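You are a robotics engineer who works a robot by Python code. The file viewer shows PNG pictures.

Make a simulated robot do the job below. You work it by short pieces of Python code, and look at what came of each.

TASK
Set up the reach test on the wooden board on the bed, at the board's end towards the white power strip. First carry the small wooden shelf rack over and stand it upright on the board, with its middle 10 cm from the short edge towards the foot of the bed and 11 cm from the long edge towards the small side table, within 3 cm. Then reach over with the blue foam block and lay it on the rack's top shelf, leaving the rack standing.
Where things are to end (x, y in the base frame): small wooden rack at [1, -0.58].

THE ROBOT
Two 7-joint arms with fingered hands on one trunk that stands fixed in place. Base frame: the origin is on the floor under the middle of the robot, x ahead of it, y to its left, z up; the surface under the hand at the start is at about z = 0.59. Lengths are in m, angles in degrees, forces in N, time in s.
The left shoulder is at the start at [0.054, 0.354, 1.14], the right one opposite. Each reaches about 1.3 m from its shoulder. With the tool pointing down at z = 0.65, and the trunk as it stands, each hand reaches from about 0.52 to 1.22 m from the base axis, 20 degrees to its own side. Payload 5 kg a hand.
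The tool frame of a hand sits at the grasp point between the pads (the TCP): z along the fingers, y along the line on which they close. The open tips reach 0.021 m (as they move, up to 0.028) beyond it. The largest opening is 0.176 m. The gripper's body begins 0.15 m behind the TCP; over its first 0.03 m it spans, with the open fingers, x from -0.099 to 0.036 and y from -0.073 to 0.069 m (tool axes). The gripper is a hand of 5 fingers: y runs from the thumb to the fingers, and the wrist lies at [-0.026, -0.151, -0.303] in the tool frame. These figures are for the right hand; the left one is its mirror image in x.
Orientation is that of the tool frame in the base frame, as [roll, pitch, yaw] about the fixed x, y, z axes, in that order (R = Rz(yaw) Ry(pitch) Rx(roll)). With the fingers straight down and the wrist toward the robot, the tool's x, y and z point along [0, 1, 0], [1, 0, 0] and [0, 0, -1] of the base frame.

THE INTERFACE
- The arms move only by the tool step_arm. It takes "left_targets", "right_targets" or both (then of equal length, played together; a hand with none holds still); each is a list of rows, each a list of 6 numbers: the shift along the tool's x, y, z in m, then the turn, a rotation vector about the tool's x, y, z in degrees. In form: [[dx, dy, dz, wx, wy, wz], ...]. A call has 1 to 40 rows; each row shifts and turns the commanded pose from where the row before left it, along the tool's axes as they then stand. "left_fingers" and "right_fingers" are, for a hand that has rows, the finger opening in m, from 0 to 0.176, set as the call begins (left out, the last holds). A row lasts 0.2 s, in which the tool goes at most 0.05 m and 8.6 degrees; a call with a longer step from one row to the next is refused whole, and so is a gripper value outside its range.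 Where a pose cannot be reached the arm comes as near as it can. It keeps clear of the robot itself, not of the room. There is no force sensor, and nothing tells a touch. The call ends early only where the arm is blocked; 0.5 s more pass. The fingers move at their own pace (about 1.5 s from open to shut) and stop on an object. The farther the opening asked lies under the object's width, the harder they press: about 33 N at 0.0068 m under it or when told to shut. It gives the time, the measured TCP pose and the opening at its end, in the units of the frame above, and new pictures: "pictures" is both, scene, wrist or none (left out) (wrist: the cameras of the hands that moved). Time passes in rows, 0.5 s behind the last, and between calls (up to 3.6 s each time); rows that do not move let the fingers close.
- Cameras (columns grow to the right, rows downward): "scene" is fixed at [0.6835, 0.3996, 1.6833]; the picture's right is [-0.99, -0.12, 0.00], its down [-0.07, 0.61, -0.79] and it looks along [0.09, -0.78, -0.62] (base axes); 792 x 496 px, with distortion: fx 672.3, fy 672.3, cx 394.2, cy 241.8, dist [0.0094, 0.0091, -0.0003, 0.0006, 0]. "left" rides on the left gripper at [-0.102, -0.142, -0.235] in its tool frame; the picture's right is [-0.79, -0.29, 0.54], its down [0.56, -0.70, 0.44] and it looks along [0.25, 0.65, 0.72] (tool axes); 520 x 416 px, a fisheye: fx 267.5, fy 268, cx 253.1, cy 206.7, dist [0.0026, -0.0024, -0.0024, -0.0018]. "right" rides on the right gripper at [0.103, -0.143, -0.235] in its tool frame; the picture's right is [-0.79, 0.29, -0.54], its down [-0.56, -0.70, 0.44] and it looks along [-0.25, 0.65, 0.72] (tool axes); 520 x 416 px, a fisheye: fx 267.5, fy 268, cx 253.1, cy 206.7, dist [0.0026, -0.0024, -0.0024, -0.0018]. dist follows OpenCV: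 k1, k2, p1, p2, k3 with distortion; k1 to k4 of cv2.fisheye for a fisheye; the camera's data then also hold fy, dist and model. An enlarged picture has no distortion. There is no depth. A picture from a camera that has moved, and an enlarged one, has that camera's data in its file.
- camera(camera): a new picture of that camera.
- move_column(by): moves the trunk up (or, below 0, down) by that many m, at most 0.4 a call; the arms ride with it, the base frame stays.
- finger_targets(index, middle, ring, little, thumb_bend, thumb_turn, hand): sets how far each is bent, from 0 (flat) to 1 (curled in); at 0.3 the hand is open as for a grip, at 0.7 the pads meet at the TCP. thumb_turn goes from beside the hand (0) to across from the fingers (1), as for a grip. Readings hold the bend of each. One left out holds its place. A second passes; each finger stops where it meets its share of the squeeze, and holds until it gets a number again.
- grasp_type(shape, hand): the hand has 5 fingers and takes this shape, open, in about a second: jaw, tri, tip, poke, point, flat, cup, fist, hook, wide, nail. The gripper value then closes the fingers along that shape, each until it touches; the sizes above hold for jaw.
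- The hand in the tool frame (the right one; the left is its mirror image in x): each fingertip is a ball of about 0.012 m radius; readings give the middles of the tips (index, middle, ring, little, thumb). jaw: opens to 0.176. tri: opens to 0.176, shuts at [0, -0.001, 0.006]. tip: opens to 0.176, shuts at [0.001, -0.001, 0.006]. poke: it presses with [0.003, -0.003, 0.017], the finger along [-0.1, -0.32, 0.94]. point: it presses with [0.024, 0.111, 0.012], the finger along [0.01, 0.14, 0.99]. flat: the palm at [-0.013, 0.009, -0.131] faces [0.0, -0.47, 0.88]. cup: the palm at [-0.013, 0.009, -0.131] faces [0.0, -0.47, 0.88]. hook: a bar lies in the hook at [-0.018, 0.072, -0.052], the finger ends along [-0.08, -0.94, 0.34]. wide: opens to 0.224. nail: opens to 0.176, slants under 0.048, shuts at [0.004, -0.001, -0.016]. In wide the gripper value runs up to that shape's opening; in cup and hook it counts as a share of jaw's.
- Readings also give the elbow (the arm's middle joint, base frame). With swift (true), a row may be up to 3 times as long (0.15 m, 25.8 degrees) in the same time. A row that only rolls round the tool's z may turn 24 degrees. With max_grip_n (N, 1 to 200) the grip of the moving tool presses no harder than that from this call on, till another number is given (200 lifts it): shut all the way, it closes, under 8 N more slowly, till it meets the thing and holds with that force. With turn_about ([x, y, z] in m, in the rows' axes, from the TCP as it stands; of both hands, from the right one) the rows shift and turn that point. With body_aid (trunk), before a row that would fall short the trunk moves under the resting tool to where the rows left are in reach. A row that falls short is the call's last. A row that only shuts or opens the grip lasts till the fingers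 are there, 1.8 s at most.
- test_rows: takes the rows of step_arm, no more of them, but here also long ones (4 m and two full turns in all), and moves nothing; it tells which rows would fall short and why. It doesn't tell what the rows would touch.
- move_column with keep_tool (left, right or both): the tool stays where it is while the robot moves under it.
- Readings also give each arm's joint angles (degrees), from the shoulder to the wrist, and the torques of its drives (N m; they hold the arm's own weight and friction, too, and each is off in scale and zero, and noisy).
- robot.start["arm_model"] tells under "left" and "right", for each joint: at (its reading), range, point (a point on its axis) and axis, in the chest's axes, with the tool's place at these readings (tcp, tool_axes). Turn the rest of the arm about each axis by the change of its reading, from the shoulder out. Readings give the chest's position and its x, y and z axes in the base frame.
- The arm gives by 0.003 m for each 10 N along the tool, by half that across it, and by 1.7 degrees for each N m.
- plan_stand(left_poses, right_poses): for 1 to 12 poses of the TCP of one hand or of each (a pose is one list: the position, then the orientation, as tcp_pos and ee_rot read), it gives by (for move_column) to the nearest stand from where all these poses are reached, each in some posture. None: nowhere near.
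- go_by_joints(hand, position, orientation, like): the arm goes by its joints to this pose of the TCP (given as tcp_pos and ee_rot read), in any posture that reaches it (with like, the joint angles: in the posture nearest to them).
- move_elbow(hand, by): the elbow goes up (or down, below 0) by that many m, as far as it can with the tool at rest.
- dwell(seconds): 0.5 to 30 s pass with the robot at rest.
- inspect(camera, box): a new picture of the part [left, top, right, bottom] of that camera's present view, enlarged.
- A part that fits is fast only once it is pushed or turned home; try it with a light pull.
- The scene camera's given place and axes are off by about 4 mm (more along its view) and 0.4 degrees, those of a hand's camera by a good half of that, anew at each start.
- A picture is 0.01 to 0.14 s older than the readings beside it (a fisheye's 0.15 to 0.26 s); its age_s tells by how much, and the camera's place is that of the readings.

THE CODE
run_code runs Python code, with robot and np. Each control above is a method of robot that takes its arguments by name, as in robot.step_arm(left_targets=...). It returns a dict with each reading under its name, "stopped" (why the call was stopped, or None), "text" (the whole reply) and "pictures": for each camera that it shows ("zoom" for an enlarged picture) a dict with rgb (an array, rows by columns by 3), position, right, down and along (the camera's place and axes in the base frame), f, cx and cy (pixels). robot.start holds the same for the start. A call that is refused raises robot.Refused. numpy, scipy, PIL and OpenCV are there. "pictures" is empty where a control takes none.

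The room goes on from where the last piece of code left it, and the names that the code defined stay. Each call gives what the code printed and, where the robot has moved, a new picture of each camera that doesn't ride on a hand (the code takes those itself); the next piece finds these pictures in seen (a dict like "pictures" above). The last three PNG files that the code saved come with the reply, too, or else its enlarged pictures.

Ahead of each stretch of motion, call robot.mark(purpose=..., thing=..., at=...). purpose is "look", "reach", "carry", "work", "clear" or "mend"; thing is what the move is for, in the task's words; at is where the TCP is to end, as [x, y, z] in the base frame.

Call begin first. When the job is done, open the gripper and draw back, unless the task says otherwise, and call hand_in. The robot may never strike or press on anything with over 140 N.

Request:
begin()

```text
The code runs in /workdir/runs/start0.
clock: 0.0
left_tcp_pos: [0.6546, -0.1001, 0.9459]
left_ee_rot: [-180.0, 0.0, 90.0]
left_grip_width: 0.1757
left_shape: jaw
left_bend: [0.3, 0.3, 0.3, 0.3, 0.3, 0.97]
left_fingertips: [[-0.0104, 0.1, 0.0061], [0.0196, 0.1, 0.0073], [0.0477, 0.1014, -0.0001], [0.075, 0.0984, -0.0321], [0.0, -0.1008, 0.0042]]
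left_joint angles: [88.4, 2.9, -67.6, 108.8, 46.0, -116.7, 85.2]
left_joint torques: [63.26, -4.48, 30.09, 7.09, -5.33, -0.02, 0.12]
left_elbow: [0.5507, 0.3434, 1.0702]
right_tcp_pos: [0.621, -0.6554, 0.9931]
right_ee_rot: [-179.9, 0.0, 89.6]
right_grip_width: 0.1757
right_shape: jaw
right_bend: [0.3, 0.3, 0.3, 0.3, 0.3, 0.97]
right_fingertips: [[0.0104, 0.0996, 0.0062], [-0.0185, 0.0999, 0.0073], [-0.0482, 0.1009, 0.0002], [-0.0752, 0.0974, -0.0321], [-0.0002, -0.1012, 0.0042]]
right_joint angles: [11.0, 79.7, 25.7, 120.8, 77.7, -86.7, 26.3]
right_joint torques: [34.51, 49.62, 36.36, 3.81, -2.92, 5.08, 0.03]
right_elbow: [0.0918, -0.8493, 1.0669]
trunk travel left (down, up): [-0.3, 0.501]
chest position: [0.0502, -0.0008, 1.1429]
chest axes: [[0.9889, -0.0002, -0.1489], [0.0002, 1.0, 0.0001], [0.1489, -0.0001, 0.9889]]
at 0 s; pictures: scene
```

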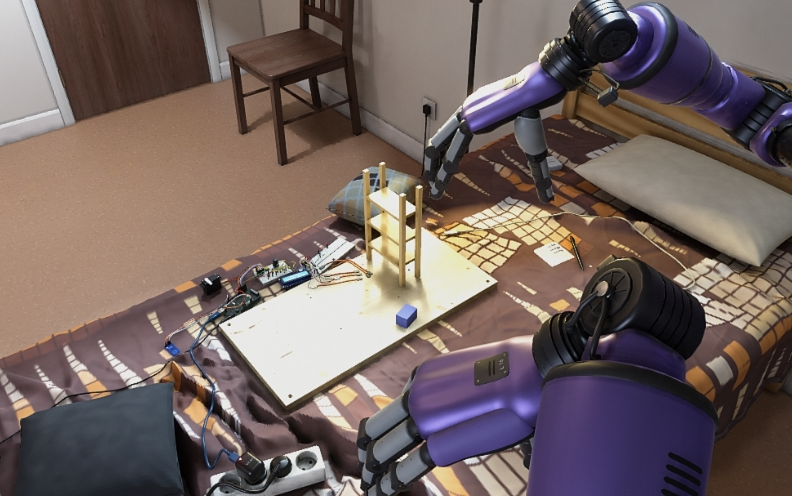

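```python
import numpy as np, cv2
from PIL import Image
print(robot.start.keys())
print(robot.start['arm_model'])
s=robot.camera(camera='scene')
print(s['text'])
P=s['pictures']['scene']
print({k:v for k,v in P.items() if k!='rgb'})
Image.fromarray(P['rgb']).save('scene0.png')
l=robot.camera(camera='left'); r=robot.camera(camera='right')
L0=l['pictures']['left'];R0=r['pictures']['right']
print({k:v for k,v in L0.items() if k!='rgb'})
print({k:v for k,v in R0.items() if k!='rgb'})
Image.fromarray(L0['rgb']).resize((1040,832),Image.LANCZOS).save('l0.png')
Image.fromarray(R0['rgb']).resize((1040,832),Image.LANCZOS).save('r0.png')
z=robot.inspect(camera='scene',box=[200,140,520,430])
Z=z['pictures']['zoom'];print({k:v for k,v in Z.items() if k!='rgb'},Z['rgb'].shape)
Image.fromarray(Z['rgb']).save('z0.png')
```

```text
dict_keys(['stopped', 'text', 'clock', 'left_tcp_pos', 'left_ee_rot', 'left_grip_width', 'left_shape', 'left_bend', 'left_fingertips', 'left_joint angles', 'left_joint torques', 'left_elbow', 'right_tcp_pos', 'right_ee_rot', 'right_grip_width', 'right_shape', 'right_bend', 'right_fingertips', 'right_joint angles', 'right_joint torques', 'right_elbow', 'trunk travel left (down, up)', 'chest position', 'chest axes', 'pictures', 'arm_model'])
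{'left': {'at': [88.36, 2.91, -67.62, 108.82, 45.98, -116.68, 85.17], 'range': [[-66.0, 170.0], [-23.0, 147.0], [-147.0, 147.0], [2.0, 144.0], [-164.0, 164.0], [-115.0, 115.0], [-172.0, 172.0]], 'point': [[0.0037, 0.2685, -0.0013], [0.0037, 0.3543, -0.0013], [0.1533, 0.3619, -0.0035], [0.5042, 0.3457, 0.0055], [0.4994, 0.2052, 0.0632], [0.414, -0.0738, 0.1774], [0.4538, -0.0738, 0.1395]], 'axis': [[0.0, -1.0, 0.0001], [0.0144, 0.0001, 0.9999], [-0.9986, -0.0508, 0.0144], [0.0061, -0.3804, -0.9248], [0.2724, 0.8905, -0.3645], [-0.6876, -0.0848, -0.7211], [-0.7237, -0.0003, 0.6901]], 'slides': [False, False, False, False, False, False, False], 'tcp': [0.612, -0.1, -0.0967], 'tool_axes': [[-0.0006, 1.0, -0.0001], [0.9867, 0.0006, 0.1626], [0.1626, 0.0, -0.9867]]}, 'right': {'at': [11.03, 79.66, 25.72, 120.81, 77.72, -86.69, 26.31], 'range': [[-66.0, 170.0], [-23.0, 147.0], [-147.0, 147.0], [2.0, 144.0], [-164.0, 164.0], [-115.0, 115.0], [-172.0, 172.0]], 'point': [[0.0037, -0.2683, -0.0013], [0.0037, -0.354, -0.0013], [0.0093, -0.5013, -0.0276], [0.0513, -0.848, -0.0668], [0.1652, -0.816, 0.0286], [0.373, -0.6791, 0.219], [0.4128, -0.6794, 0.181]], 'axis': [[0.0, -1.0, 0.0001], [-0.9787, 0.0, -0.2053], [0.0368, -0.9838, -0.1756], [-0.6067, -0.1617, 0.7783], [0.6631, 0.437, 0.6077], [0.2993, -0.8989, 0.3199], [0.7232, -0.0049, -0.6906]], 'slides': [False, False, False, False, False, False, False], 'tcp': [0.5709, -0.6541, -0.0552], 'tool_axes': [[0.0075, 1.0, 0.0007], [0.9868, -0.0075, 0.162], [0.162, -0.0005, -0.9868]]}}
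taken
{'position': array([0.6835, 0.3996, 1.6833]), 'right': array([-0.9932, -0.1161,  0.    ]), 'down': array([-0.0717,  0.6137, -0.7863]), 'along': array([ 0.0913, -0.781 , -0.6179]), 'f': 672.3, 'cx': 394.2, 'cy': 241.8, 'fy': 672.3, 'dist': array([ 0.0094,  0.0091, -0.0003,  0.0006,  0.    ]), 'model': 'radial', 'age_s': 0.118}
{'position': array([ 0.5122, -0.2037,  1.1809]), 'right': array([-0.2857, -0.7918, -0.54  ]), 'down': array([-0.7036,  0.5558, -0.4427]), 'along': array([ 0.6506,  0.2535, -0.7159]), 'f': 267.5, 'cx': 253.1, 'cy': 206.7, 'fy': 268.0, 'dist': array([ 0.0026, -0.0024, -0.0024, -0.0018]), 'model': 'fisheye', 'age_s': 0.187}
{'position': array([ 0.4791, -0.5509,  1.2279]), 'right': array([ 0.2812, -0.7924,  0.5413]), 'down': array([-0.7067, -0.5526, -0.4418]), 'along': array([ 0.6492, -0.2582, -0.7154]), 'f': 267.5, 'cx': 253.1, 'cy': 206.7, 'fy': 268.0, 'dist': array([ 0.0026, -0.0024, -0.0024, -0.0018]), 'model': 'fisheye', 'age_s': 0.176}
{'position': array([0.6835, 0.3996, 1.6833]), 'right': array([-0.9932, -0.1161,  0.    ]), 'down': array([-0.0717,  0.6137, -0.7863]), 'along': array([ 0.0913, -0.781 , -0.6179]), 'f': 1155.4, 'cx': 454.7, 'cy': 174.8, 'age_s': 0.118} (498, 792, 3)
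at 0 s; pictures: l0.png, r0.png, z0.png
```

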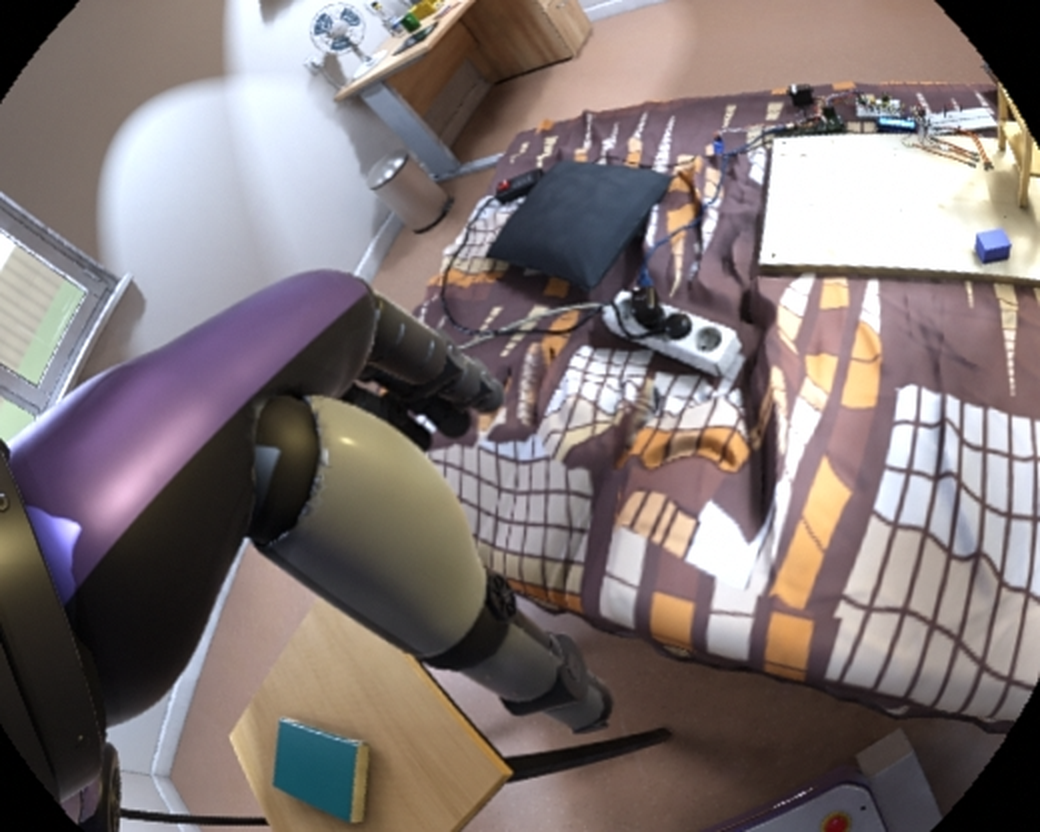

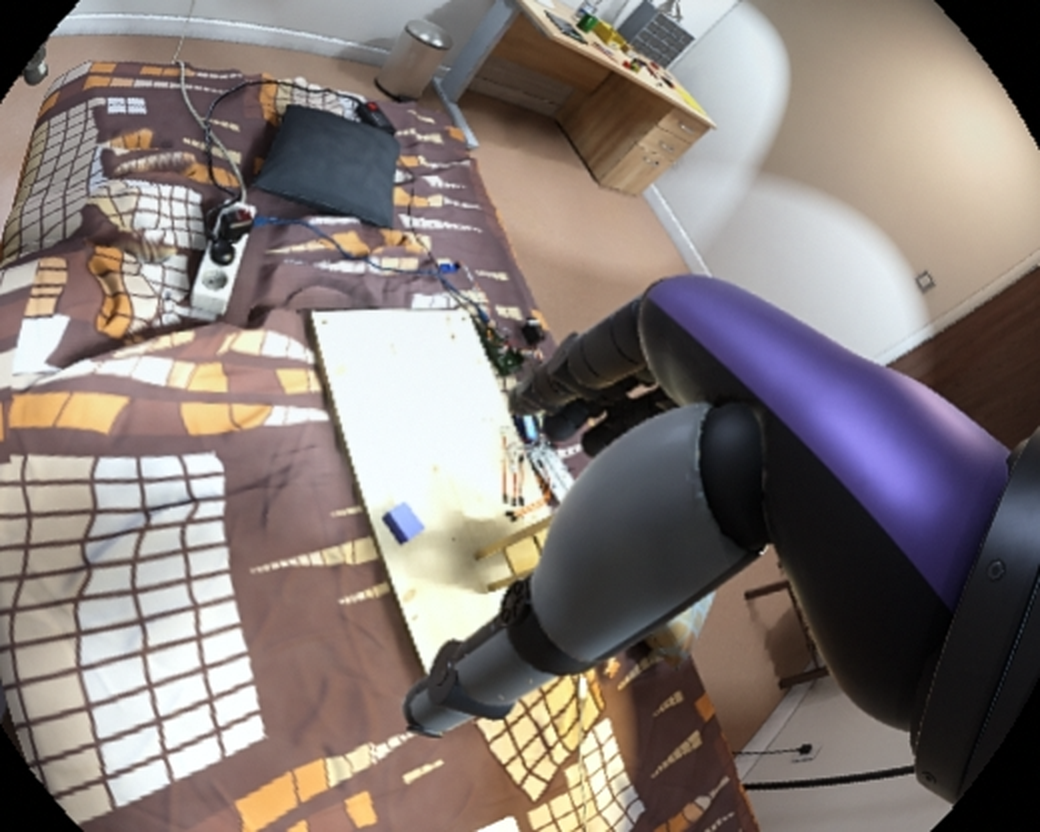

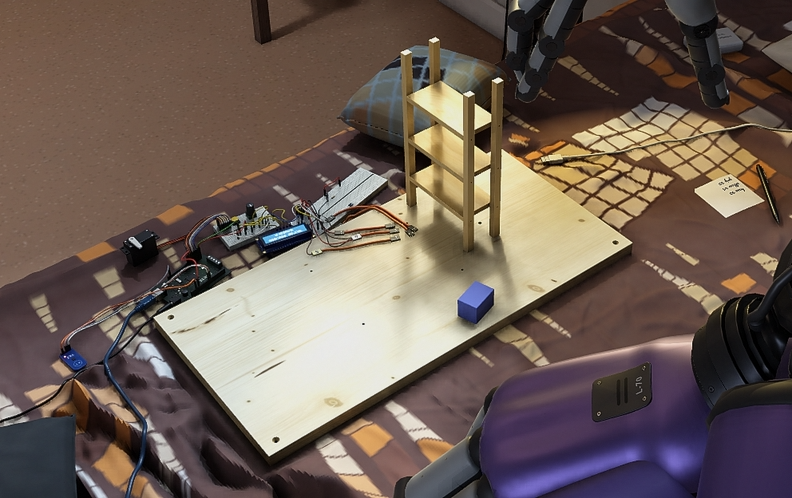

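```python
def zoom(cam,box,name):
    z=robot.inspect(camera=cam,box=box)['pictures']['zoom']
    Image.fromarray(z['rgb']).save(name)
    print(name,{k:v for k,v in z.items() if k!='rgb'},z['rgb'].shape)
    return z
Z1=zoom('scene',[320,150,470,300],'z1.png')
Z2=zoom('scene',[370,260,510,350],'z2.png')
Z3=zoom('scene',[205,305,355,425],'z3.png')
```

```text
z1.png {'position': array([0.6835, 0.3996, 1.6833]), 'right': array([-0.9932, -0.1161,  0.    ]), 'down': array([-0.0717,  0.6137, -0.7863]), 'along': array([ 0.0913, -0.781 , -0.6179]), 'f': 2232.9, 'cx': 393.3, 'cy': 304.6, 'age_s': 0.118} (498, 792, 3)
z2.png {'position': array([0.6835, 0.3996, 1.6833]), 'right': array([-0.9932, -0.1161,  0.    ]), 'down': array([-0.0717,  0.6137, -0.7863]), 'along': array([ 0.0913, -0.781 , -0.6179]), 'f': 3722.9, 'cx': 142.5, 'cy': -100.9, 'age_s': 0.118} (498, 792, 3)
z3.png {'position': array([0.6835, 0.3996, 1.6833]), 'right': array([-0.9932, -0.1161,  0.    ]), 'down': array([-0.0717,  0.6137, -0.7863]), 'along': array([ 0.0913, -0.781 , -0.6179]), 'f': 2793.4, 'cx': 870.4, 'cy': -262.8, 'age_s': 0.118} (498, 792, 3)
at 0 s; pictures: z1.png, z2.png, z3.png
```

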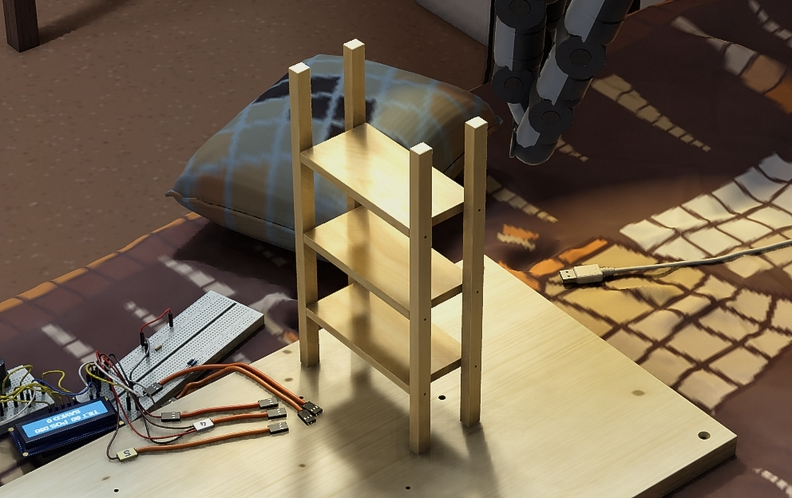

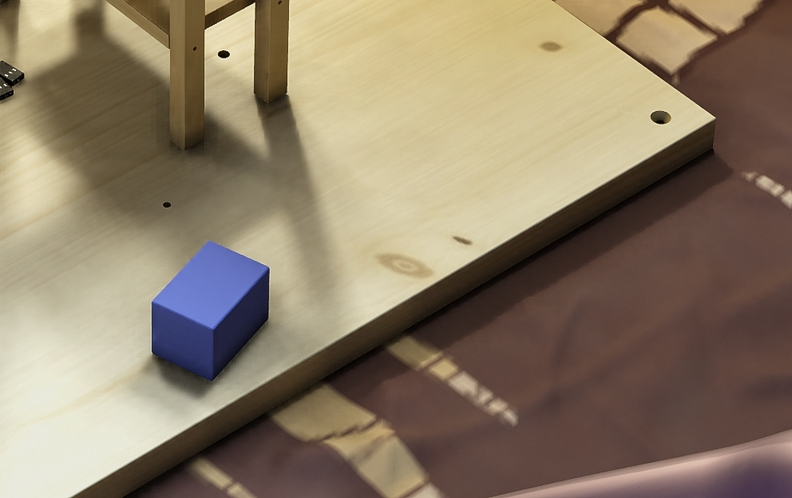

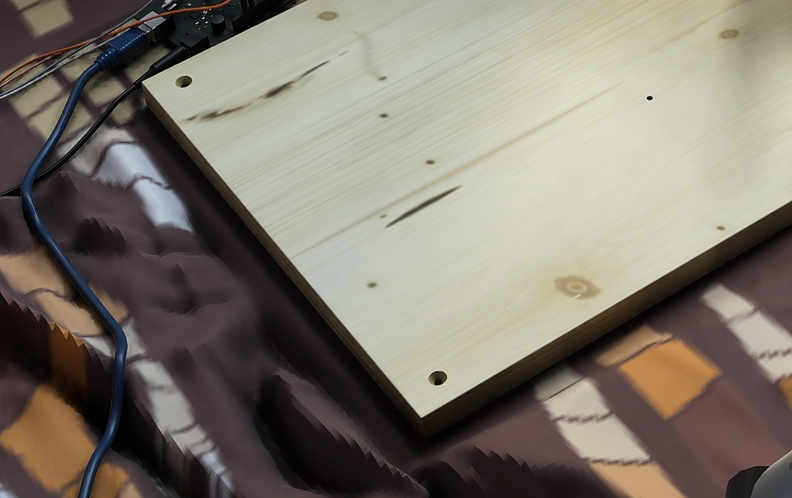

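```python
ZL=zoom('left',[370,30,520,150],'zl.png')
ZR=zoom('right',[140,140,290,260],'zr.png')
ZR2=zoom('right',[180,230,290,330],'zr2.png')
```

```text
zl.png {'position': array([ 0.5122, -0.2037,  1.1809]), 'right': array([-0.2857, -0.7918, -0.54  ]), 'down': array([-0.7036,  0.5558, -0.4427]), 'along': array([ 0.6506,  0.2535, -0.7159]), 'f': 271.6, 'cx': -62.7, 'cy': 582.3, 'age_s': 0.187} (520, 520, 3)
zr.png {'position': array([ 0.4791, -0.5509,  1.2279]), 'right': array([ 0.2812, -0.7924,  0.5413]), 'down': array([-0.7067, -0.5526, -0.4418]), 'along': array([ 0.6492, -0.2582, -0.7154]), 'f': 863.9, 'cx': 397.2, 'cy': 284.2, 'age_s': 0.176} (520, 520, 3)
zr2.png {'position': array([ 0.4791, -0.5509,  1.2279]), 'right': array([ 0.2812, -0.7924,  0.5413]), 'down': array([-0.7067, -0.5526, -0.4418]), 'along': array([ 0.6492, -0.2582, -0.7154]), 'f': 1149.7, 'cx': 347.8, 'cy': -83.1, 'age_s': 0.176} (520, 520, 3)
at 0 s; pictures: zl.png, zr.png, zr2.png
```

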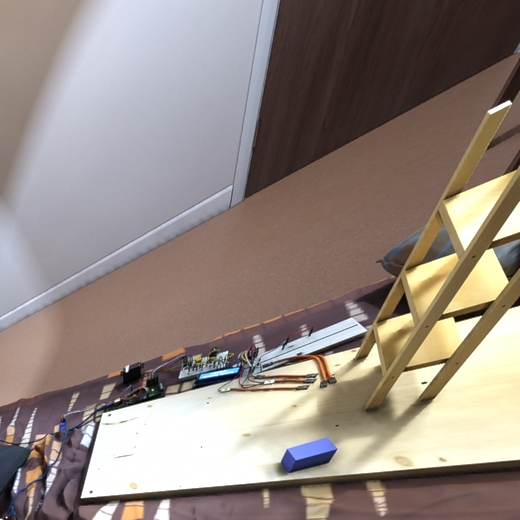

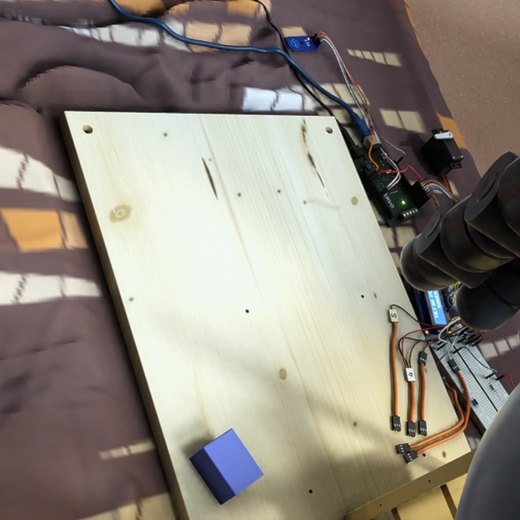

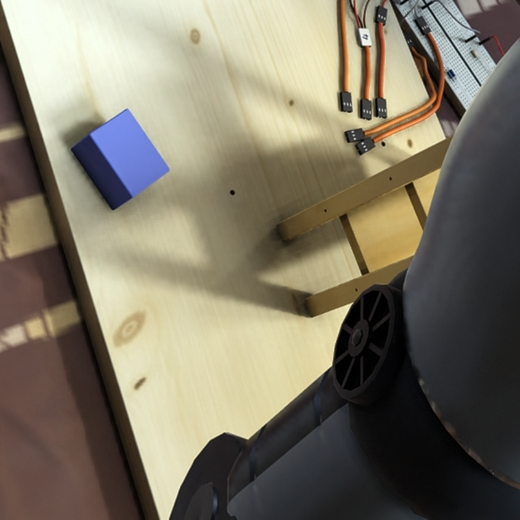

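```python
def ray(p,u,v):
    if p.get('model')=='fisheye':
        K=np.array([[p['f'],0,p['cx']],[0,p['fy'],p['cy']],[0,0,1]])
        x,y=cv2.fisheye.undistortPoints(np.array([[[u,v]]],float),K,np.array(p['dist']))[0,0]
    elif p.get('model')=='radial':
        K=np.array([[p['f'],0,p['cx']],[0,p['fy'],p['cy']],[0,0,1]])
        x,y=cv2.undistortPoints(np.array([[[u,v]]],float),K,np.array(p['dist']))[0,0]
    else:
        x=(u-p['cx'])/p['f'];y=(v-p['cy'])/p['f']
    d=np.array(p['right'])*x+np.array(p['down'])*y+np.array(p['along'])
    return np.array(p['position']),d/np.linalg.norm(d)
def proj(p,X):
    X=np.atleast_2d(X)-p['position']
    c=np.stack([X@p['right'],X@p['down'],X@p['along']],1)
    if p.get('model')=='fisheye':
        K=np.array([[p['f'],0,p['cx']],[0,p['fy'],p['cy']],[0,0,1]])
        return cv2.fisheye.projectPoints(c[None],np.zeros(3),np.zeros(3),K,np.array(p['dist']))[0][0]
    if p.get('model')=='radial':
        K=np.array([[p['f'],0,p['cx']],[0,p['fy'],p['cy']],[0,0,1]])
        return cv2.projectPoints(c,np.zeros(3),np.zeros(3),K,np.array(p['dist']))[0][:,0]
    return np.stack([c[:,0]/c[:,2]*p['f']+p['cx'],c[:,1]/c[:,2]*p['f']+p['cy']],1)
def tri(*obs):
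    A=np.zeros((3,3));b=np.zeros(3);rs=[]
    for p,u,v in obs:
        o,d=ray(p,u,v);M=np.eye(3)-np.outer(d,d);A+=M;b+=M@o;rs.append((o,M))
    X=np.linalg.solve(A,b)
    return X,[round(float(np.linalg.norm(M@(X-o))),4) for o,M in rs]
def onz(p,u,v,z):
    o,d=ray(p,u,v);return o+d*(z-o[2])/d[2]
np.set_printoptions(precision=4,suppress=True)
print('hole A',tri((Z3,437.5,378),(ZR,87.5,129),(ZL,92,493)))
print('hole B',tri((Z3,183.5,81),(ZR,329,130)))
print('small hole',tri((Z3,650,98),(ZR,247,311)))
print('small hole2',tri((Z2,167,204.5),(ZR2,232.5,192.5)))
print('knot',tri((Z2,405,265),(ZR2,130,328),(ZL,403,461)))
print('corner A',tri((Z3,421,418),(ZR,64,112)))
print('block top',tri((Z2,209,240),(ZR2,169,171)))
print('block top',tri((Z2,270,267),(ZR2,128,202)))
print('block top',tri((Z2,214,330),(ZR2,91,137)))
print('block top',tri((Z2,152,302),(ZR2,127,108)))
print('post top far-left',tri((Z1,299,67),(ZL,500,107)))
```

```text
hole A (array([ 0.9972, -0.4562,  0.5894]), [0.0025, 0.0018, 0.0036])
hole B (array([ 1.1866, -0.6412,  0.5871]), [0.0022, 0.0022])
small hole (array([ 0.929 , -0.6576,  0.586 ]), [0.001, 0.001])
small hole2 (array([ 0.811 , -0.7797,  0.5835]), [0.0005, 0.0005])
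knot (array([ 0.7052, -0.7519,  0.5894]), [0.0032, 0.0017, 0.0042])
corner A (array([ 1.0002, -0.4301,  0.5878]), [0.0006, 0.0006])
block top (array([ 0.7871, -0.7271,  0.6136]), [0.0004, 0.0004])
block top (array([ 0.7592, -0.7133,  0.613 ]), [0.0018, 0.0018])
block top (array([ 0.7801, -0.6757,  0.6131]), [0.0001, 0.0001])
block top (array([ 0.8067, -0.6866,  0.6153]), [0.0002, 0.0002])
post top far-left (array([ 0.8997, -0.906 ,  0.8602]), [0.0053, 0.0053])
at 0 s; pictures: none, as the robot has not moved
```

```python
zb=0.586
A=onz(Z3,421,418,zb);B=onz(Z3,143,84,zb);C=onz(Z2,716,118,zb)
print('corners',A,B,C, np.linalg.norm(B-A),np.linalg.norm(C-A))
eS=(B-A)/np.linalg.norm(B-A); eL=(C-A)/np.linalg.norm(C-A)
print(eS,eL,eS@eL,np.degrees(np.arctan2(eS[1],eS[0])),np.degrees(np.arctan2(eL[1],eL[0])))
print('goal',A+eL*0.10+eS*0.11, A+eL*.1+eS*(np.linalg.norm(B-A)-.11))
Zt=zoom('scene',[355,155,430,215],'zt.png')
Zb=zoom('scene',[355,240,435,295],'zb.png')
Zm=zoom('scene',[355,180,435,260],'zm.png')
```

```text
corners [ 1.0002 -0.431   0.586 ] [ 1.2065 -0.6349  0.586 ] [ 0.5746 -0.8607  0.586 ] 0.29011851737615657 0.6048042751193125
[ 0.7112 -0.703   0.    ] [-0.7036 -0.7106  0.    ] -0.0009279123203339512 -44.66584224449007 -134.71900771183283
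goal [ 1.008  -0.5794  0.586 ] [ 1.0579 -0.6286  0.586 ]
zt.png {'position': array([0.6835, 0.3996, 1.6833]), 'right': array([-0.9932, -0.1161,  0.    ]), 'down': array([-0.0717,  0.6137, -0.7863]), 'along': array([ 0.0913, -0.781 , -0.6179]), 'f': 5579.2, 'cx': 410.1, 'cy': 720.1, 'age_s': 0.118} (498, 792, 3)
zb.png {'position': array([0.6835, 0.3996, 1.6833]), 'right': array([-0.9932, -0.1161,  0.    ]), 'down': array([-0.0717,  0.6137, -0.7863]), 'along': array([ 0.0913, -0.781 , -0.6179]), 'f': 6092.5, 'cx': 388.9, 'cy': 16.2, 'age_s': 0.118} (498, 792, 3)
zm.png {'position': array([0.6835, 0.3996, 1.6833]), 'right': array([-0.9932, -0.1161,  0.    ]), 'down': array([-0.0717,  0.6137, -0.7863]), 'along': array([ 0.0913, -0.781 , -0.6179]), 'f': 4185.9, 'cx': 391.1, 'cy': 384.9, 'age_s': 0.118} (498, 792, 3)
at 0 s; pictures: zt.png, zb.png, zm.png
```

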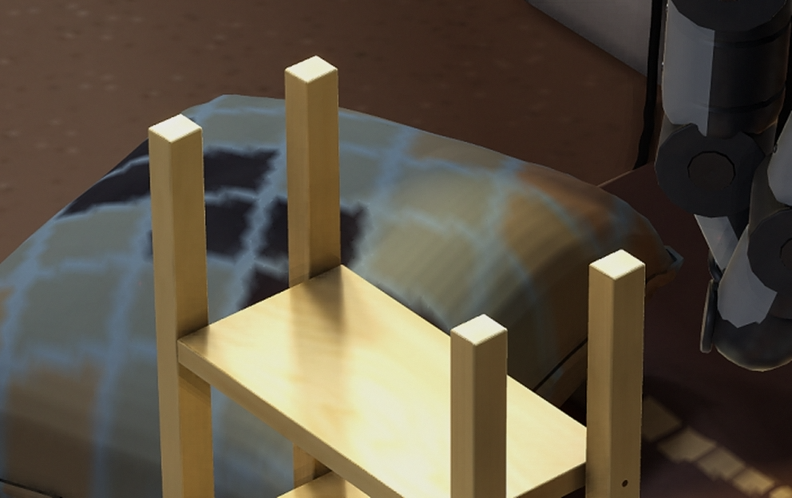

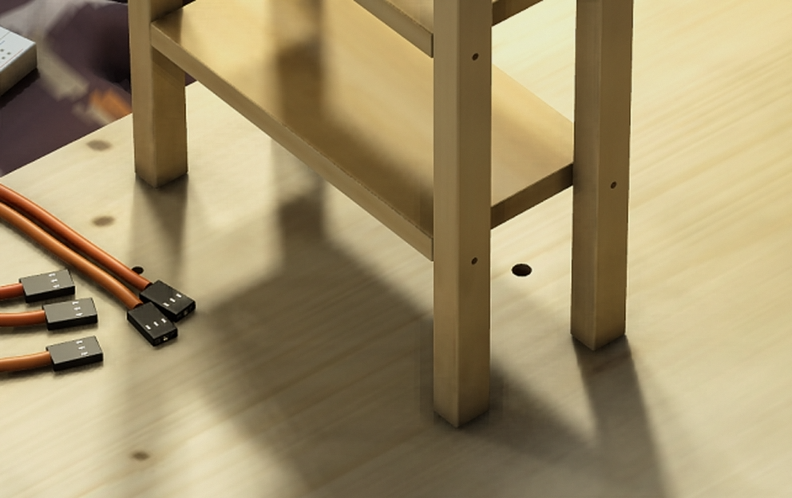

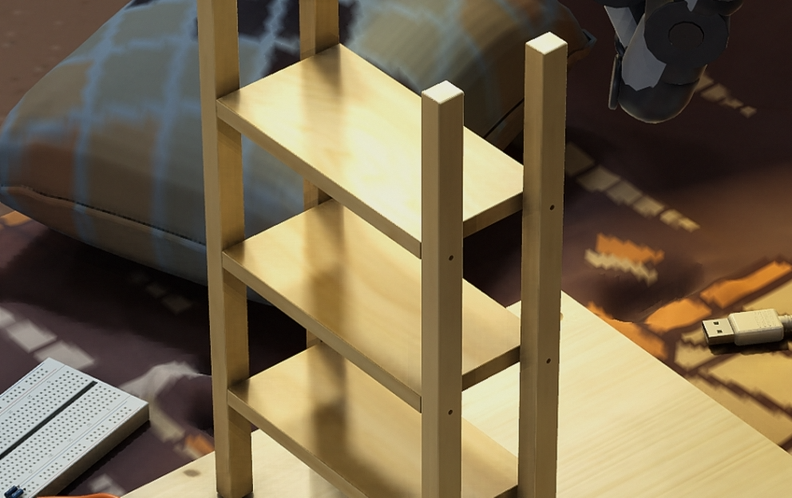

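```python
from scipy.optimize import least_squares
# rack frame: a along long axis (away from the robot), b along the short axis
def rk(q,a,b,z):
    cx,cy,th=q[:3]
    ea=np.array([np.cos(th),np.sin(th),0]);eb=np.array([-np.sin(th),np.cos(th),0])
    return np.array([cx,cy,zb])+ea*a+eb*b+np.array([0,0,z])
def res(q):
    La,Lb,w,H,h3,t=q[3:9]   # half outer sizes, post width, height, top shelf top, thickness
    r=[]
    def add(p,X,uv): r.extend(proj(p,X)[0]-np.array(uv))
    # near = (-a,+b), right = (-a,-b), left = (+a,+b), far=(+a,-b)
    add(Zb,rk(q,-La,Lb,0),(457,427)); add(Zb,rk(q,-La,-Lb+w,0),(594,350)); add(Zb,rk(q,La-w,Lb,0),(155,187))
    add(Zb,rk(q,-La,-Lb,0),(625,334)); add(Zb,rk(q,La,Lb,0),(134,174));add(Zb,rk(q,La-w,Lb-w,0),(187,172))
    add(Zt,rk(q,-La+w/2,Lb-w/2,H),(479,328));add(Zt,rk(q,-La+w/2,-Lb+w/2,H),(616,264));add(Zt,rk(q,La-w/2,Lb-w/2,H),(175,128));add(Zt,rk(q,La-w/2,-Lb+w/2,H),(311,69))
    add(Zt,rk(q,La,Lb,H),(148,127));add(Zt,rk(q,La-w,Lb-w,H),(202,128))
    add(Zt,rk(q,La-w,Lb-0.001,h3),(178,340));add(Zt,rk(q,La-w,-Lb+0.001,h3),(342,264));add(Zt,rk(q,La-w,Lb-0.001,h3-t),(179,361))
    return np.array(r)
sol=least_squares(res,[0.83,-0.87,-0.78,0.07,0.03,0.012,0.27,0.2,0.008])
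q0=sol.x;print(q0,np.degrees(q0[2]),np.abs(sol.fun).max(),sol.fun)
# check in the left view
print(proj(ZL,[rk(q0,q0[3],q0[4],q0[6]),rk(q0,-q0[3],q0[4],0),rk(q0,-q0[3],-q0[4],0)]))
print(proj(ZR2,[rk(q0,-q0[3],q0[4],0),rk(q0,-q0[3],-q0[4],0)]))
for uv in [(209,240),(270,267),(214,330),(152,302)]: print(onz(Z2,*uv,0.6145))
for uv in [(268,319),(212,380),(152,352)]: print(onz(Z2,*uv,zb))
```

```text
[ 0.8379 -0.8823 -0.7562  0.0708  0.0302  0.011   0.266   0.2     0.0078] -43.326546721720035 4.009565393821163 [-1.602   0.9427 -1.0768 -0.0776 -0.8132  2.5612 -1.8672 -1.216  -4.0096
 -3.5881 -2.1242  1.4777  1.0829  1.4796  3.1383 -0.7616  0.7333 -0.2419
  1.6719 -1.0101 -0.0349 -0.5413  1.5207  1.0583  3.224  -1.623  -2.8284
  1.5642  2.9134 -0.0891]
[[472.8947 129.3545]
 [358.1853 417.0297]
 [425.5293 405.2744]]
[[272.3969 221.5   ]
 [307.5081 312.9819]]
[ 0.7873 -0.7265  0.6145]
[ 0.7606 -0.7133  0.6145]
[ 0.7799 -0.6742  0.6145]
[ 0.8067 -0.6873  0.6145]
[ 0.7607 -0.7118  0.586 ]
[ 0.7803 -0.6739  0.586 ]
[ 0.8066 -0.6871  0.586 ]
at 0 s; pictures: none, as the robot has not moved
```

```python
from scipy.spatial.transform import Rotation as Rot, Slerp
def RPY(r): return Rot.from_euler('xyz',r,degrees=True)
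def down(ydeg,tilt_x=0,tilt_y=0):
    # fingers down, tool y at heading ydeg; then tilts about tool x, y
    return RPY([180,0,ydeg+90])*Rot.from_rotvec(np.radians([tilt_x,0,0]))*Rot.from_rotvec(np.radians([0,tilt_y,0]))
def rows_from(p0,R0_,poses):
    rows=[];p=np.array(p0,float);R=R0_
    for pp,RR in poses:
        rows.append(list(map(float,np.r_[R.inv().apply(np.array(pp)-p),np.degrees((R.inv()*RR).as_rotvec())])))
        p=np.array(pp,float);R=RR
    return rows
def pose6(p,R): return list(map(float,np.r_[p,R.as_euler('xyz',degrees=True)]))
st=robot.start
p_now=np.array(st['right_tcp_pos']);R_now=RPY(st['right_ee_rot'])
G=np.array([1.005,-0.58])
seq=[([0.838,-0.882,0.90],down(46.7)),([0.838,-0.882,0.785],down(46.7)),([0.838,-0.882,0.835],down(46.7)),([*G,0.835],down(45.3)),([*G,0.785],down(45.3)),([*G,0.90],down(45.3)),
 ([0.783,-0.70,0.72],down(-26.3)),([0.783,-0.70,0.61],down(-26.3)),([0.783,-0.70,0.90],down(-26.3)),([*G,0.90],down(45.3)),([*G,0.81],down(45.3))]
t=robot.test_rows(right_targets=rows_from(p_now,R_now,seq));print(t['text'])
print(robot.plan_stand(right_poses=[pose6(*s_) for s_ in seq])['text'])
```

```text
every row is in reach
right fingertips at the last pose, as now bent (base frame): [[1.066, -0.502, 0.805], [1.088, -0.523, 0.804], [1.109, -0.543, 0.811], [1.126, -0.564, 0.844], [0.933, -0.652, 0.807]]
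by: None
at 0 s; pictures: scene
```

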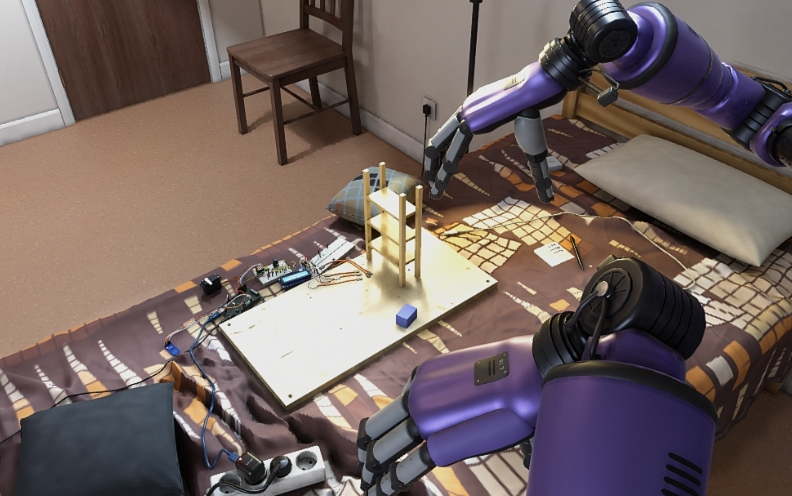

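```python
am=robot.start['arm_model']['right']
print({k:v for k,v in t.items() if k not in('pictures',)})
chp=np.array(st['chest position']);chR=np.array(st['chest axes']).T
def fk(qd,chp=chp,chR=chR):
    R=np.eye(3);tt=np.zeros(3);pts=[]
    for i in range(7):
        ax=np.array(am['axis'][i]);ax/=np.linalg.norm(ax);pt=np.array(am['point'][i])
        pts.append(chp+chR@(R@pt+tt))
        Ri=Rot.from_rotvec(ax*np.radians(qd[i]-am['at'][i])).as_matrix()
        tt=R@(pt-Ri@pt)+tt;R=R@Ri
    p=R@np.array(am['tcp'])+tt;Rt=R@np.array(am['tool_axes']).T
    return chp+chR@p,Rot.from_matrix(chR@Rt),pts
p_,R_,pts=fk(st['right_joint angles']);print(p_,R_.as_euler('xyz',degrees=True),pts[3])
rng=np.array(am['range'])
def ik(p,R,qi):
    def f(qq):
        a,b,_=fk(qq);return np.r_[(a-p)*1000,np.degrees((b.inv()*R).as_rotvec())*3,(qq-qi)*0.01]
    s_=least_squares(f,np.clip(qi,rng[:,0]+.01,rng[:,1]-.01),bounds=(rng[:,0],rng[:,1]));return s_.x,np.linalg.norm(s_.fun[:6])
qq=np.array(st['right_joint angles'])
for pp,RR in seq:
    qq,e=ik(np.array(pp),RR,qq);print(np.round(pp,3),np.round(qq),round(e,2),fk(qq)[2][3])
for s_ in seq: print(robot.plan_stand(right_poses=[pose6(*s_)])['text'])
```

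```text
{'stopped': None, 'text': 'every row is in reach\nright fingertips at the last pose, as now bent (base frame): [[1.066, -0.502, 0.805], [1.088, -0.523, 0.804], [1.109, -0.543, 0.811], [1.126, -0.564, 0.844], [0.933, -0.652, 0.807]]', 'every row is in reach': '', 'right fingertips at the last pose, as now bent (base frame)': [[1.066, -0.502, 0.805], [1.088, -0.523, 0.804], [1.109, -0.543, 0.811], [1.126, -0.564, 0.844], [0.933, -0.652, 0.807]]}
[ 0.6063 -0.6553  1.003 ] [179.2909   0.079   89.5456] [ 0.0908 -0.8489  1.0694]
[ 0.838 -0.882  0.9  ] [ 92.  45. -11.  17.  53. -98. -81.] 0.08 [ 0.4131 -0.7032  1.1407]
[ 0.838 -0.882  0.785] [ 82.  45.  -8.  17.  56. -92. -84.] 0.0 [ 0.4084 -0.7026  1.0795]
[ 0.838 -0.882  0.835] [ 85.  45.  -9.  19.  55. -95. -82.] 0.0 [ 0.4082 -0.7054  1.0969]
[ 1.005 -0.58   0.835] [ 78.  27. -11.  38.  52. -88. -56.] 0.0 [ 0.4889 -0.5738  1.0262]
[ 1.005 -0.58   0.785] [ 75.  27. -11.  37.  52. -85. -58.] 0.0 [ 0.4833 -0.5718  1.0035]
[ 1.005 -0.58   0.9  ] [ 83.  27. -12.  37.  51. -92. -54.] 0.0 [ 0.4972 -0.5735  1.0634]
[ 0.783 -0.7    0.72 ] [ 35.  17.  21. 101.   3. -96.   2.] 0.0 [ 0.3035 -0.5116  0.7365]
[ 0.783 -0.7    0.61 ] [ 29.  14.  22.  96.   3. -84.   3.] 0.0 [ 0.2584 -0.4903  0.7048]
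[ 0.783 -0.7    0.9  ] [  50.   21.   18.  102.    3. -112.    2.] 0.0 [ 0.3916 -0.5474  0.826 ]
[ 1.005 -0.58   0.9  ] [ 84.  18.  16.  37.  23. -97. -62.] 0.01 [ 0.5194 -0.5193  1.0599]
[ 1.005 -0.58   0.81 ] [ 77.  18.  17.  37.  24. -93. -65.] 0.0 [ 0.5088 -0.5164  1.0094]
by: None
by: None
by: None
by: -0.2
by: -0.2
by: None
by: 0.0
by: 0.0
by: 0.0
by: None
by: -0.2
at 0 s; pictures: scene
```

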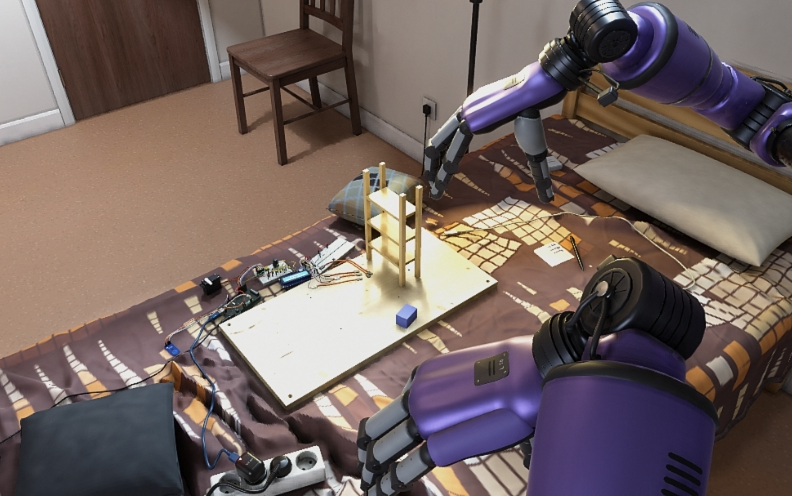

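```python
def smooth_path(pts,Rs,vmax=0.04,wmax=7.0,nmin=3,corner=0.0,ease=True):
    """dense polyline (with rounded corners) resampled with an eased speed profile"""
    pts=[np.array(p,float) for p in pts]
    # dense samples with a parameter u in [0,n-1]
    n=len(pts);U=np.linspace(0,n-1,200*(n-1)+1)
    Pd=np.stack([np.interp(U,range(n),[p[k] for p in pts]) for k in range(3)],1)
    if corner>0:
        for i in range(1,n-1):
            l0=np.linalg.norm(pts[i]-pts[i-1]);l1=np.linalg.norm(pts[i+1]-pts[i])
            c=min(corner,l0*.5,l1*.5);u0=i-c/l0;u1=i+c/l1
            a=pts[i]+(pts[i-1]-pts[i])*c/l0;b=pts[i]+(pts[i+1]-pts[i])*c/l1
            m=(U>=u0)&(U<=u1);s=np.interp(U[m],[u0,i,u1],[0,.5,1])[:,None]
            Pd[m]=(1-s)**2*a+2*s*(1-s)*pts[i]+s**2*b
    Rd=Slerp(range(n),Rot.concatenate(Rs))(U)
    dl=np.linalg.norm(np.diff(Pd,axis=0),axis=1)/vmax
    dw=np.degrees((Rd[:-1].inv()*Rd[1:]).magnitude())/wmax
    S=np.r_[0,np.cumsum(np.maximum(np.maximum(dl,dw),1e-9))]
    N=max(nmin,int(np.ceil(S[-1]+(2 if ease else 0))))
    while True:
        w=np.ones(N)
        if ease:
            k=np.arange(N)+.5;w=np.minimum(1,np.minimum(k,N-k)/2.2+0.1)
        w=w/w.sum()*S[-1]
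        if w.max()<=1.0001: break
        N+=1
    out=[]
    for s in np.cumsum(w):
        u=min(np.interp(s,S,U),n-1)
        out.append((np.array([np.interp(u,U,Pd[:,k]) for k in range(3)]),Slerp(range(n),Rot.concatenate(Rs))(u)))
    return out
cmd={'p':p_now.copy(),'R':R_now}
def show(r):
    print('stopped',r['stopped'],'clock',r['clock']);
    for k in ['right_tcp_pos','right_ee_rot','right_grip_width','right_bend','right_fingertips','right_joint angles','right_joint torques','right_elbow','chest position']: print(k,r.get(k))
def go(poses,**kw):
    rows=rows_from(cmd['p'],cmd['R'],poses)
    r=robot.step_arm(right_targets=rows,**kw)
    cmd['p']=np.array(poses[-1][0]);cmd['R']=poses[-1][1]
    show(r);print('err',np.array(r['right_tcp_pos'])-cmd['p'],np.degrees((cmd['R'].inv()*RPY(r['right_ee_rot'])).as_rotvec()))
    return r
for ty in(-8,8): print(ty,down(46.7,0,ty).as_matrix()[:,2])
Rg=down(46.7,0,-8)
qq,e=ik(np.array([0.838,-0.882,0.785]),Rg,np.array([82,45,-8,30,56,-92,-84.]));print(qq,e)
pre=np.array([0.838,-0.882,0.90])
path=smooth_path([cmd['p'],pre],[cmd['R'],Rg]);print(len(path))
print(robot.test_rows(right_targets=rows_from(cmd['p'],cmd['R'],path+[([0.838,-0.882,0.785],Rg)]))['text'])
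```

```text
-8 [ 0.1013 -0.0954 -0.9903]
8 [-0.1013  0.0954 -0.9903]
[ 63.7858  47.2065  -0.6825  43.9772  61.0776 -91.8221 -76.4981] 0.0029400571977624378
11
every row is in reach
right fingertips at the last pose, as now bent (base frame): [[0.898, -0.803, 0.779], [0.919, -0.823, 0.782], [0.94, -0.841, 0.793], [0.954, -0.859, 0.828], [0.767, -0.956, 0.782]]
at 0 s; pictures: scene
```

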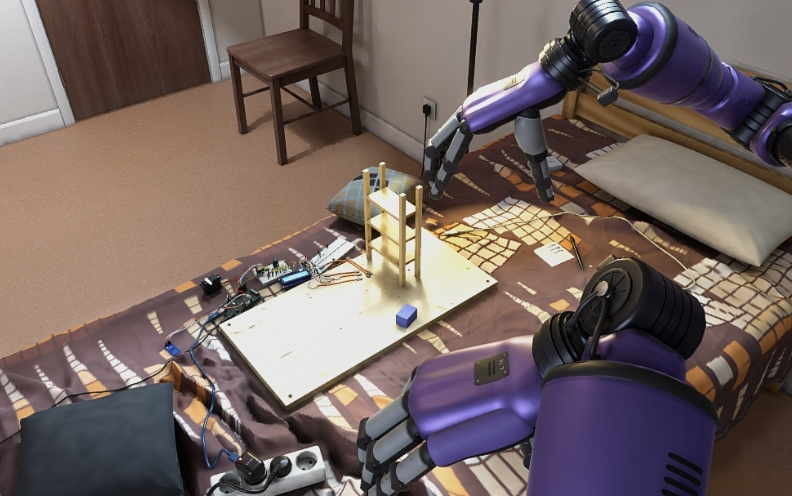

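```python
robot.mark(purpose='reach',thing='small wooden shelf rack',at=[0.838,-0.882,0.785])
r=robot.grasp_type(shape='tri',hand='right');show(r)
r=go(path,right_fingers=0.11,pictures='both')
W1=robot.camera(camera='right')['pictures']['right']
Image.fromarray(W1['rgb']).resize((1040,832),Image.LANCZOS).save('w1.png')
```

```text
stopped None clock 0.9
right_tcp_pos [0.6202, -0.6563, 0.9927]
right_ee_rot [-179.9, 0.1, 89.3]
right_grip_width 0.1742
right_bend [0.31, 0.3, 0.94, 0.93, 0.31, 0.97]
right_fingertips [[0.0149, 0.0992, 0.006], [-0.0149, 0.1005, 0.0066], [-0.0438, -0.0131, -0.0926], [-0.0651, -0.0135, -0.0987], [-0.0002, -0.1012, 0.0042]]
right_joint angles [11.3, 79.6, 25.6, 120.8, 77.5, -87.0, 26.5]
right_joint torques [33.26, 49.81, 36.07, 3.88, -2.84, 4.92, -0.03]
right_elbow [0.0902, -0.8476, 1.0696]
chest position [0.05, -0.0008, 1.1429]
stopped None clock 4.6
right_tcp_pos [0.8392, -0.8843, 0.8987]
right_ee_rot [180.0, 8.0, 136.5]
right_grip_width 0.1102
right_bend [0.45, 0.45, 0.95, 0.96, 0.45, 0.99]
right_fingertips [[0.0149, 0.0672, 0.0072], [-0.0148, 0.0671, 0.007], [-0.0427, -0.0131, -0.0967], [-0.0645, -0.015, -0.1075], [-0.0005, -0.0692, 0.0041]]
right_joint angles [-51.7, 118.2, 41.3, 47.5, 149.8, -65.6, -80.4]
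right_joint torques [58.44, 33.84, 30.82, -9.41, 3.97, 1.96, 0.1]
right_elbow [0.2894, -0.7833, 1.2424]
chest position [0.0513, 0.0001, 1.1392]
err [ 0.0012 -0.0023 -0.0013] [0.0278 0.     0.1981]
at 5 s; pictures: scene, w1.png
```

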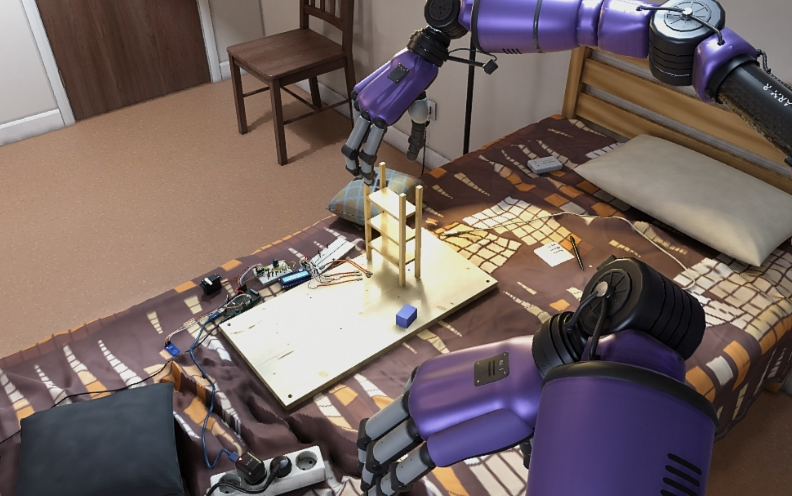

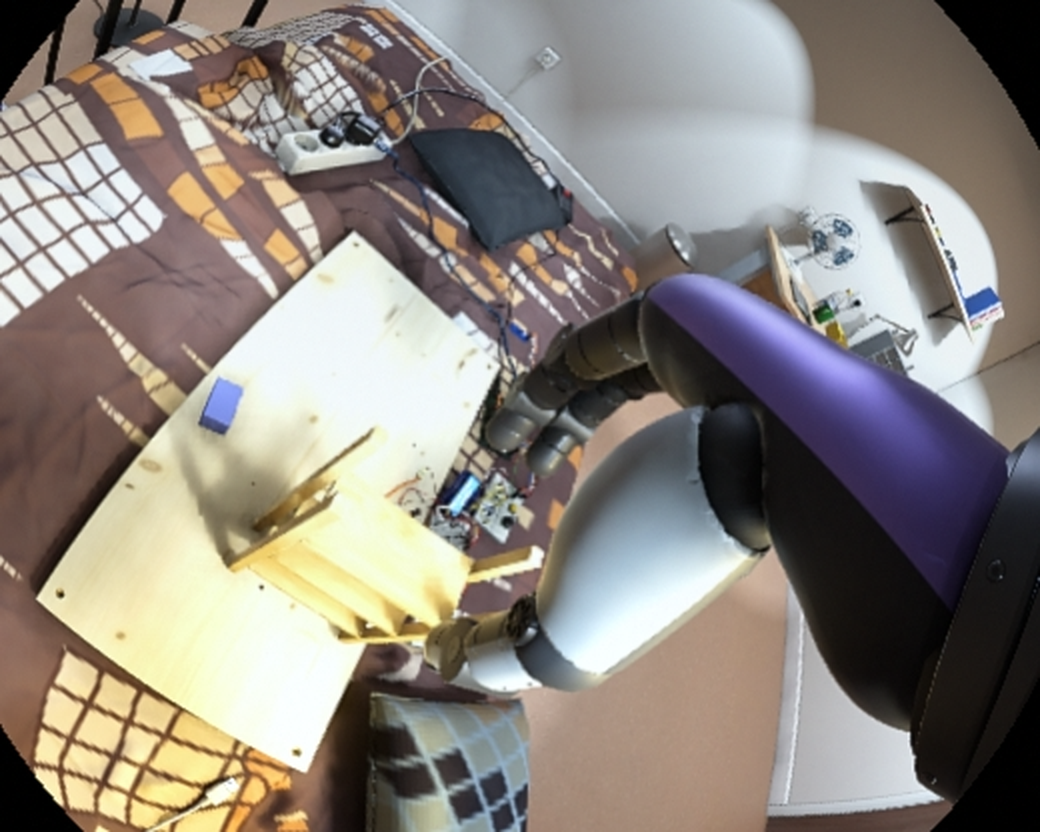

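```python
Zh=zoom('scene',[325,80,455,225],'zh.png')
Zw=zoom('right',[105,200,285,340],'zw.png')
def rack_edges(q):
    La,Lb,w,H,h3,t=q[3:9];E=[]
    def box(a0,a1,b0,b1,z0,z1):
        c=[[rk(q,a,b,z) for a,b in[(a0,b0),(a1,b0),(a1,b1),(a0,b1)]] for z in(z0,z1)]
        for i in range(4):
            E.append((c[0][i],c[0][(i+1)%4]));E.append((c[1][i],c[1][(i+1)%4]));E.append((c[0][i],c[1][i]))
    for sa in(-1,1):
        for sb in(-1,1): box(sa*La,sa*(La-w),sb*Lb,sb*(Lb-w),0,H)
    box(-La+w,La-w,-Lb+.001,Lb-.001,h3-t,h3)
    return E
def overlay(p,E,name,sc=2,col=(255,0,0),pts=None):
    im=cv2.resize(p['rgb'],None,fx=sc,fy=sc,interpolation=cv2.INTER_CUBIC)
    for a,b in E:
        uv=(proj(p,np.linspace(a,b,8))+.5)*sc-.5
        cv2.polylines(im,[np.round(uv*16).astype(np.int32)],False,col,1,cv2.LINE_AA,4)
    if pts is not None:
        for uv in (proj(p,np.array(pts))+.5)*sc-.5: cv2.circle(im,tuple(np.round(uv).astype(int)),3,(0,255,0),-1)
    Image.fromarray(im).save(name)
overlay(Zw,rack_edges(q0),'ov.png')
```

```text
zh.png {'position': array([0.6835, 0.3996, 1.6833]), 'right': array([-0.9932, -0.1161,  0.    ]), 'down': array([-0.0717,  0.6137, -0.7863]), 'along': array([ 0.0913, -0.781 , -0.6179]), 'f': 2312.1, 'cx': 410.4, 'cy': 555.9, 'age_s': 0.116} (498, 792, 3)
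zw.png {'position': array([ 0.643 , -0.8959,  1.1184]), 'right': array([ 0.7103, -0.2818,  0.6451]), 'down': array([-0.0376, -0.9303, -0.365 ]), 'along': array([ 0.7029,  0.2349, -0.6713]), 'f': 637.7, 'cx': 436.5, 'cy': 72.4, 'age_s': 0.174} (520, 520, 3)
at 5 s; pictures: zh.png, zw.png, ov.png
```

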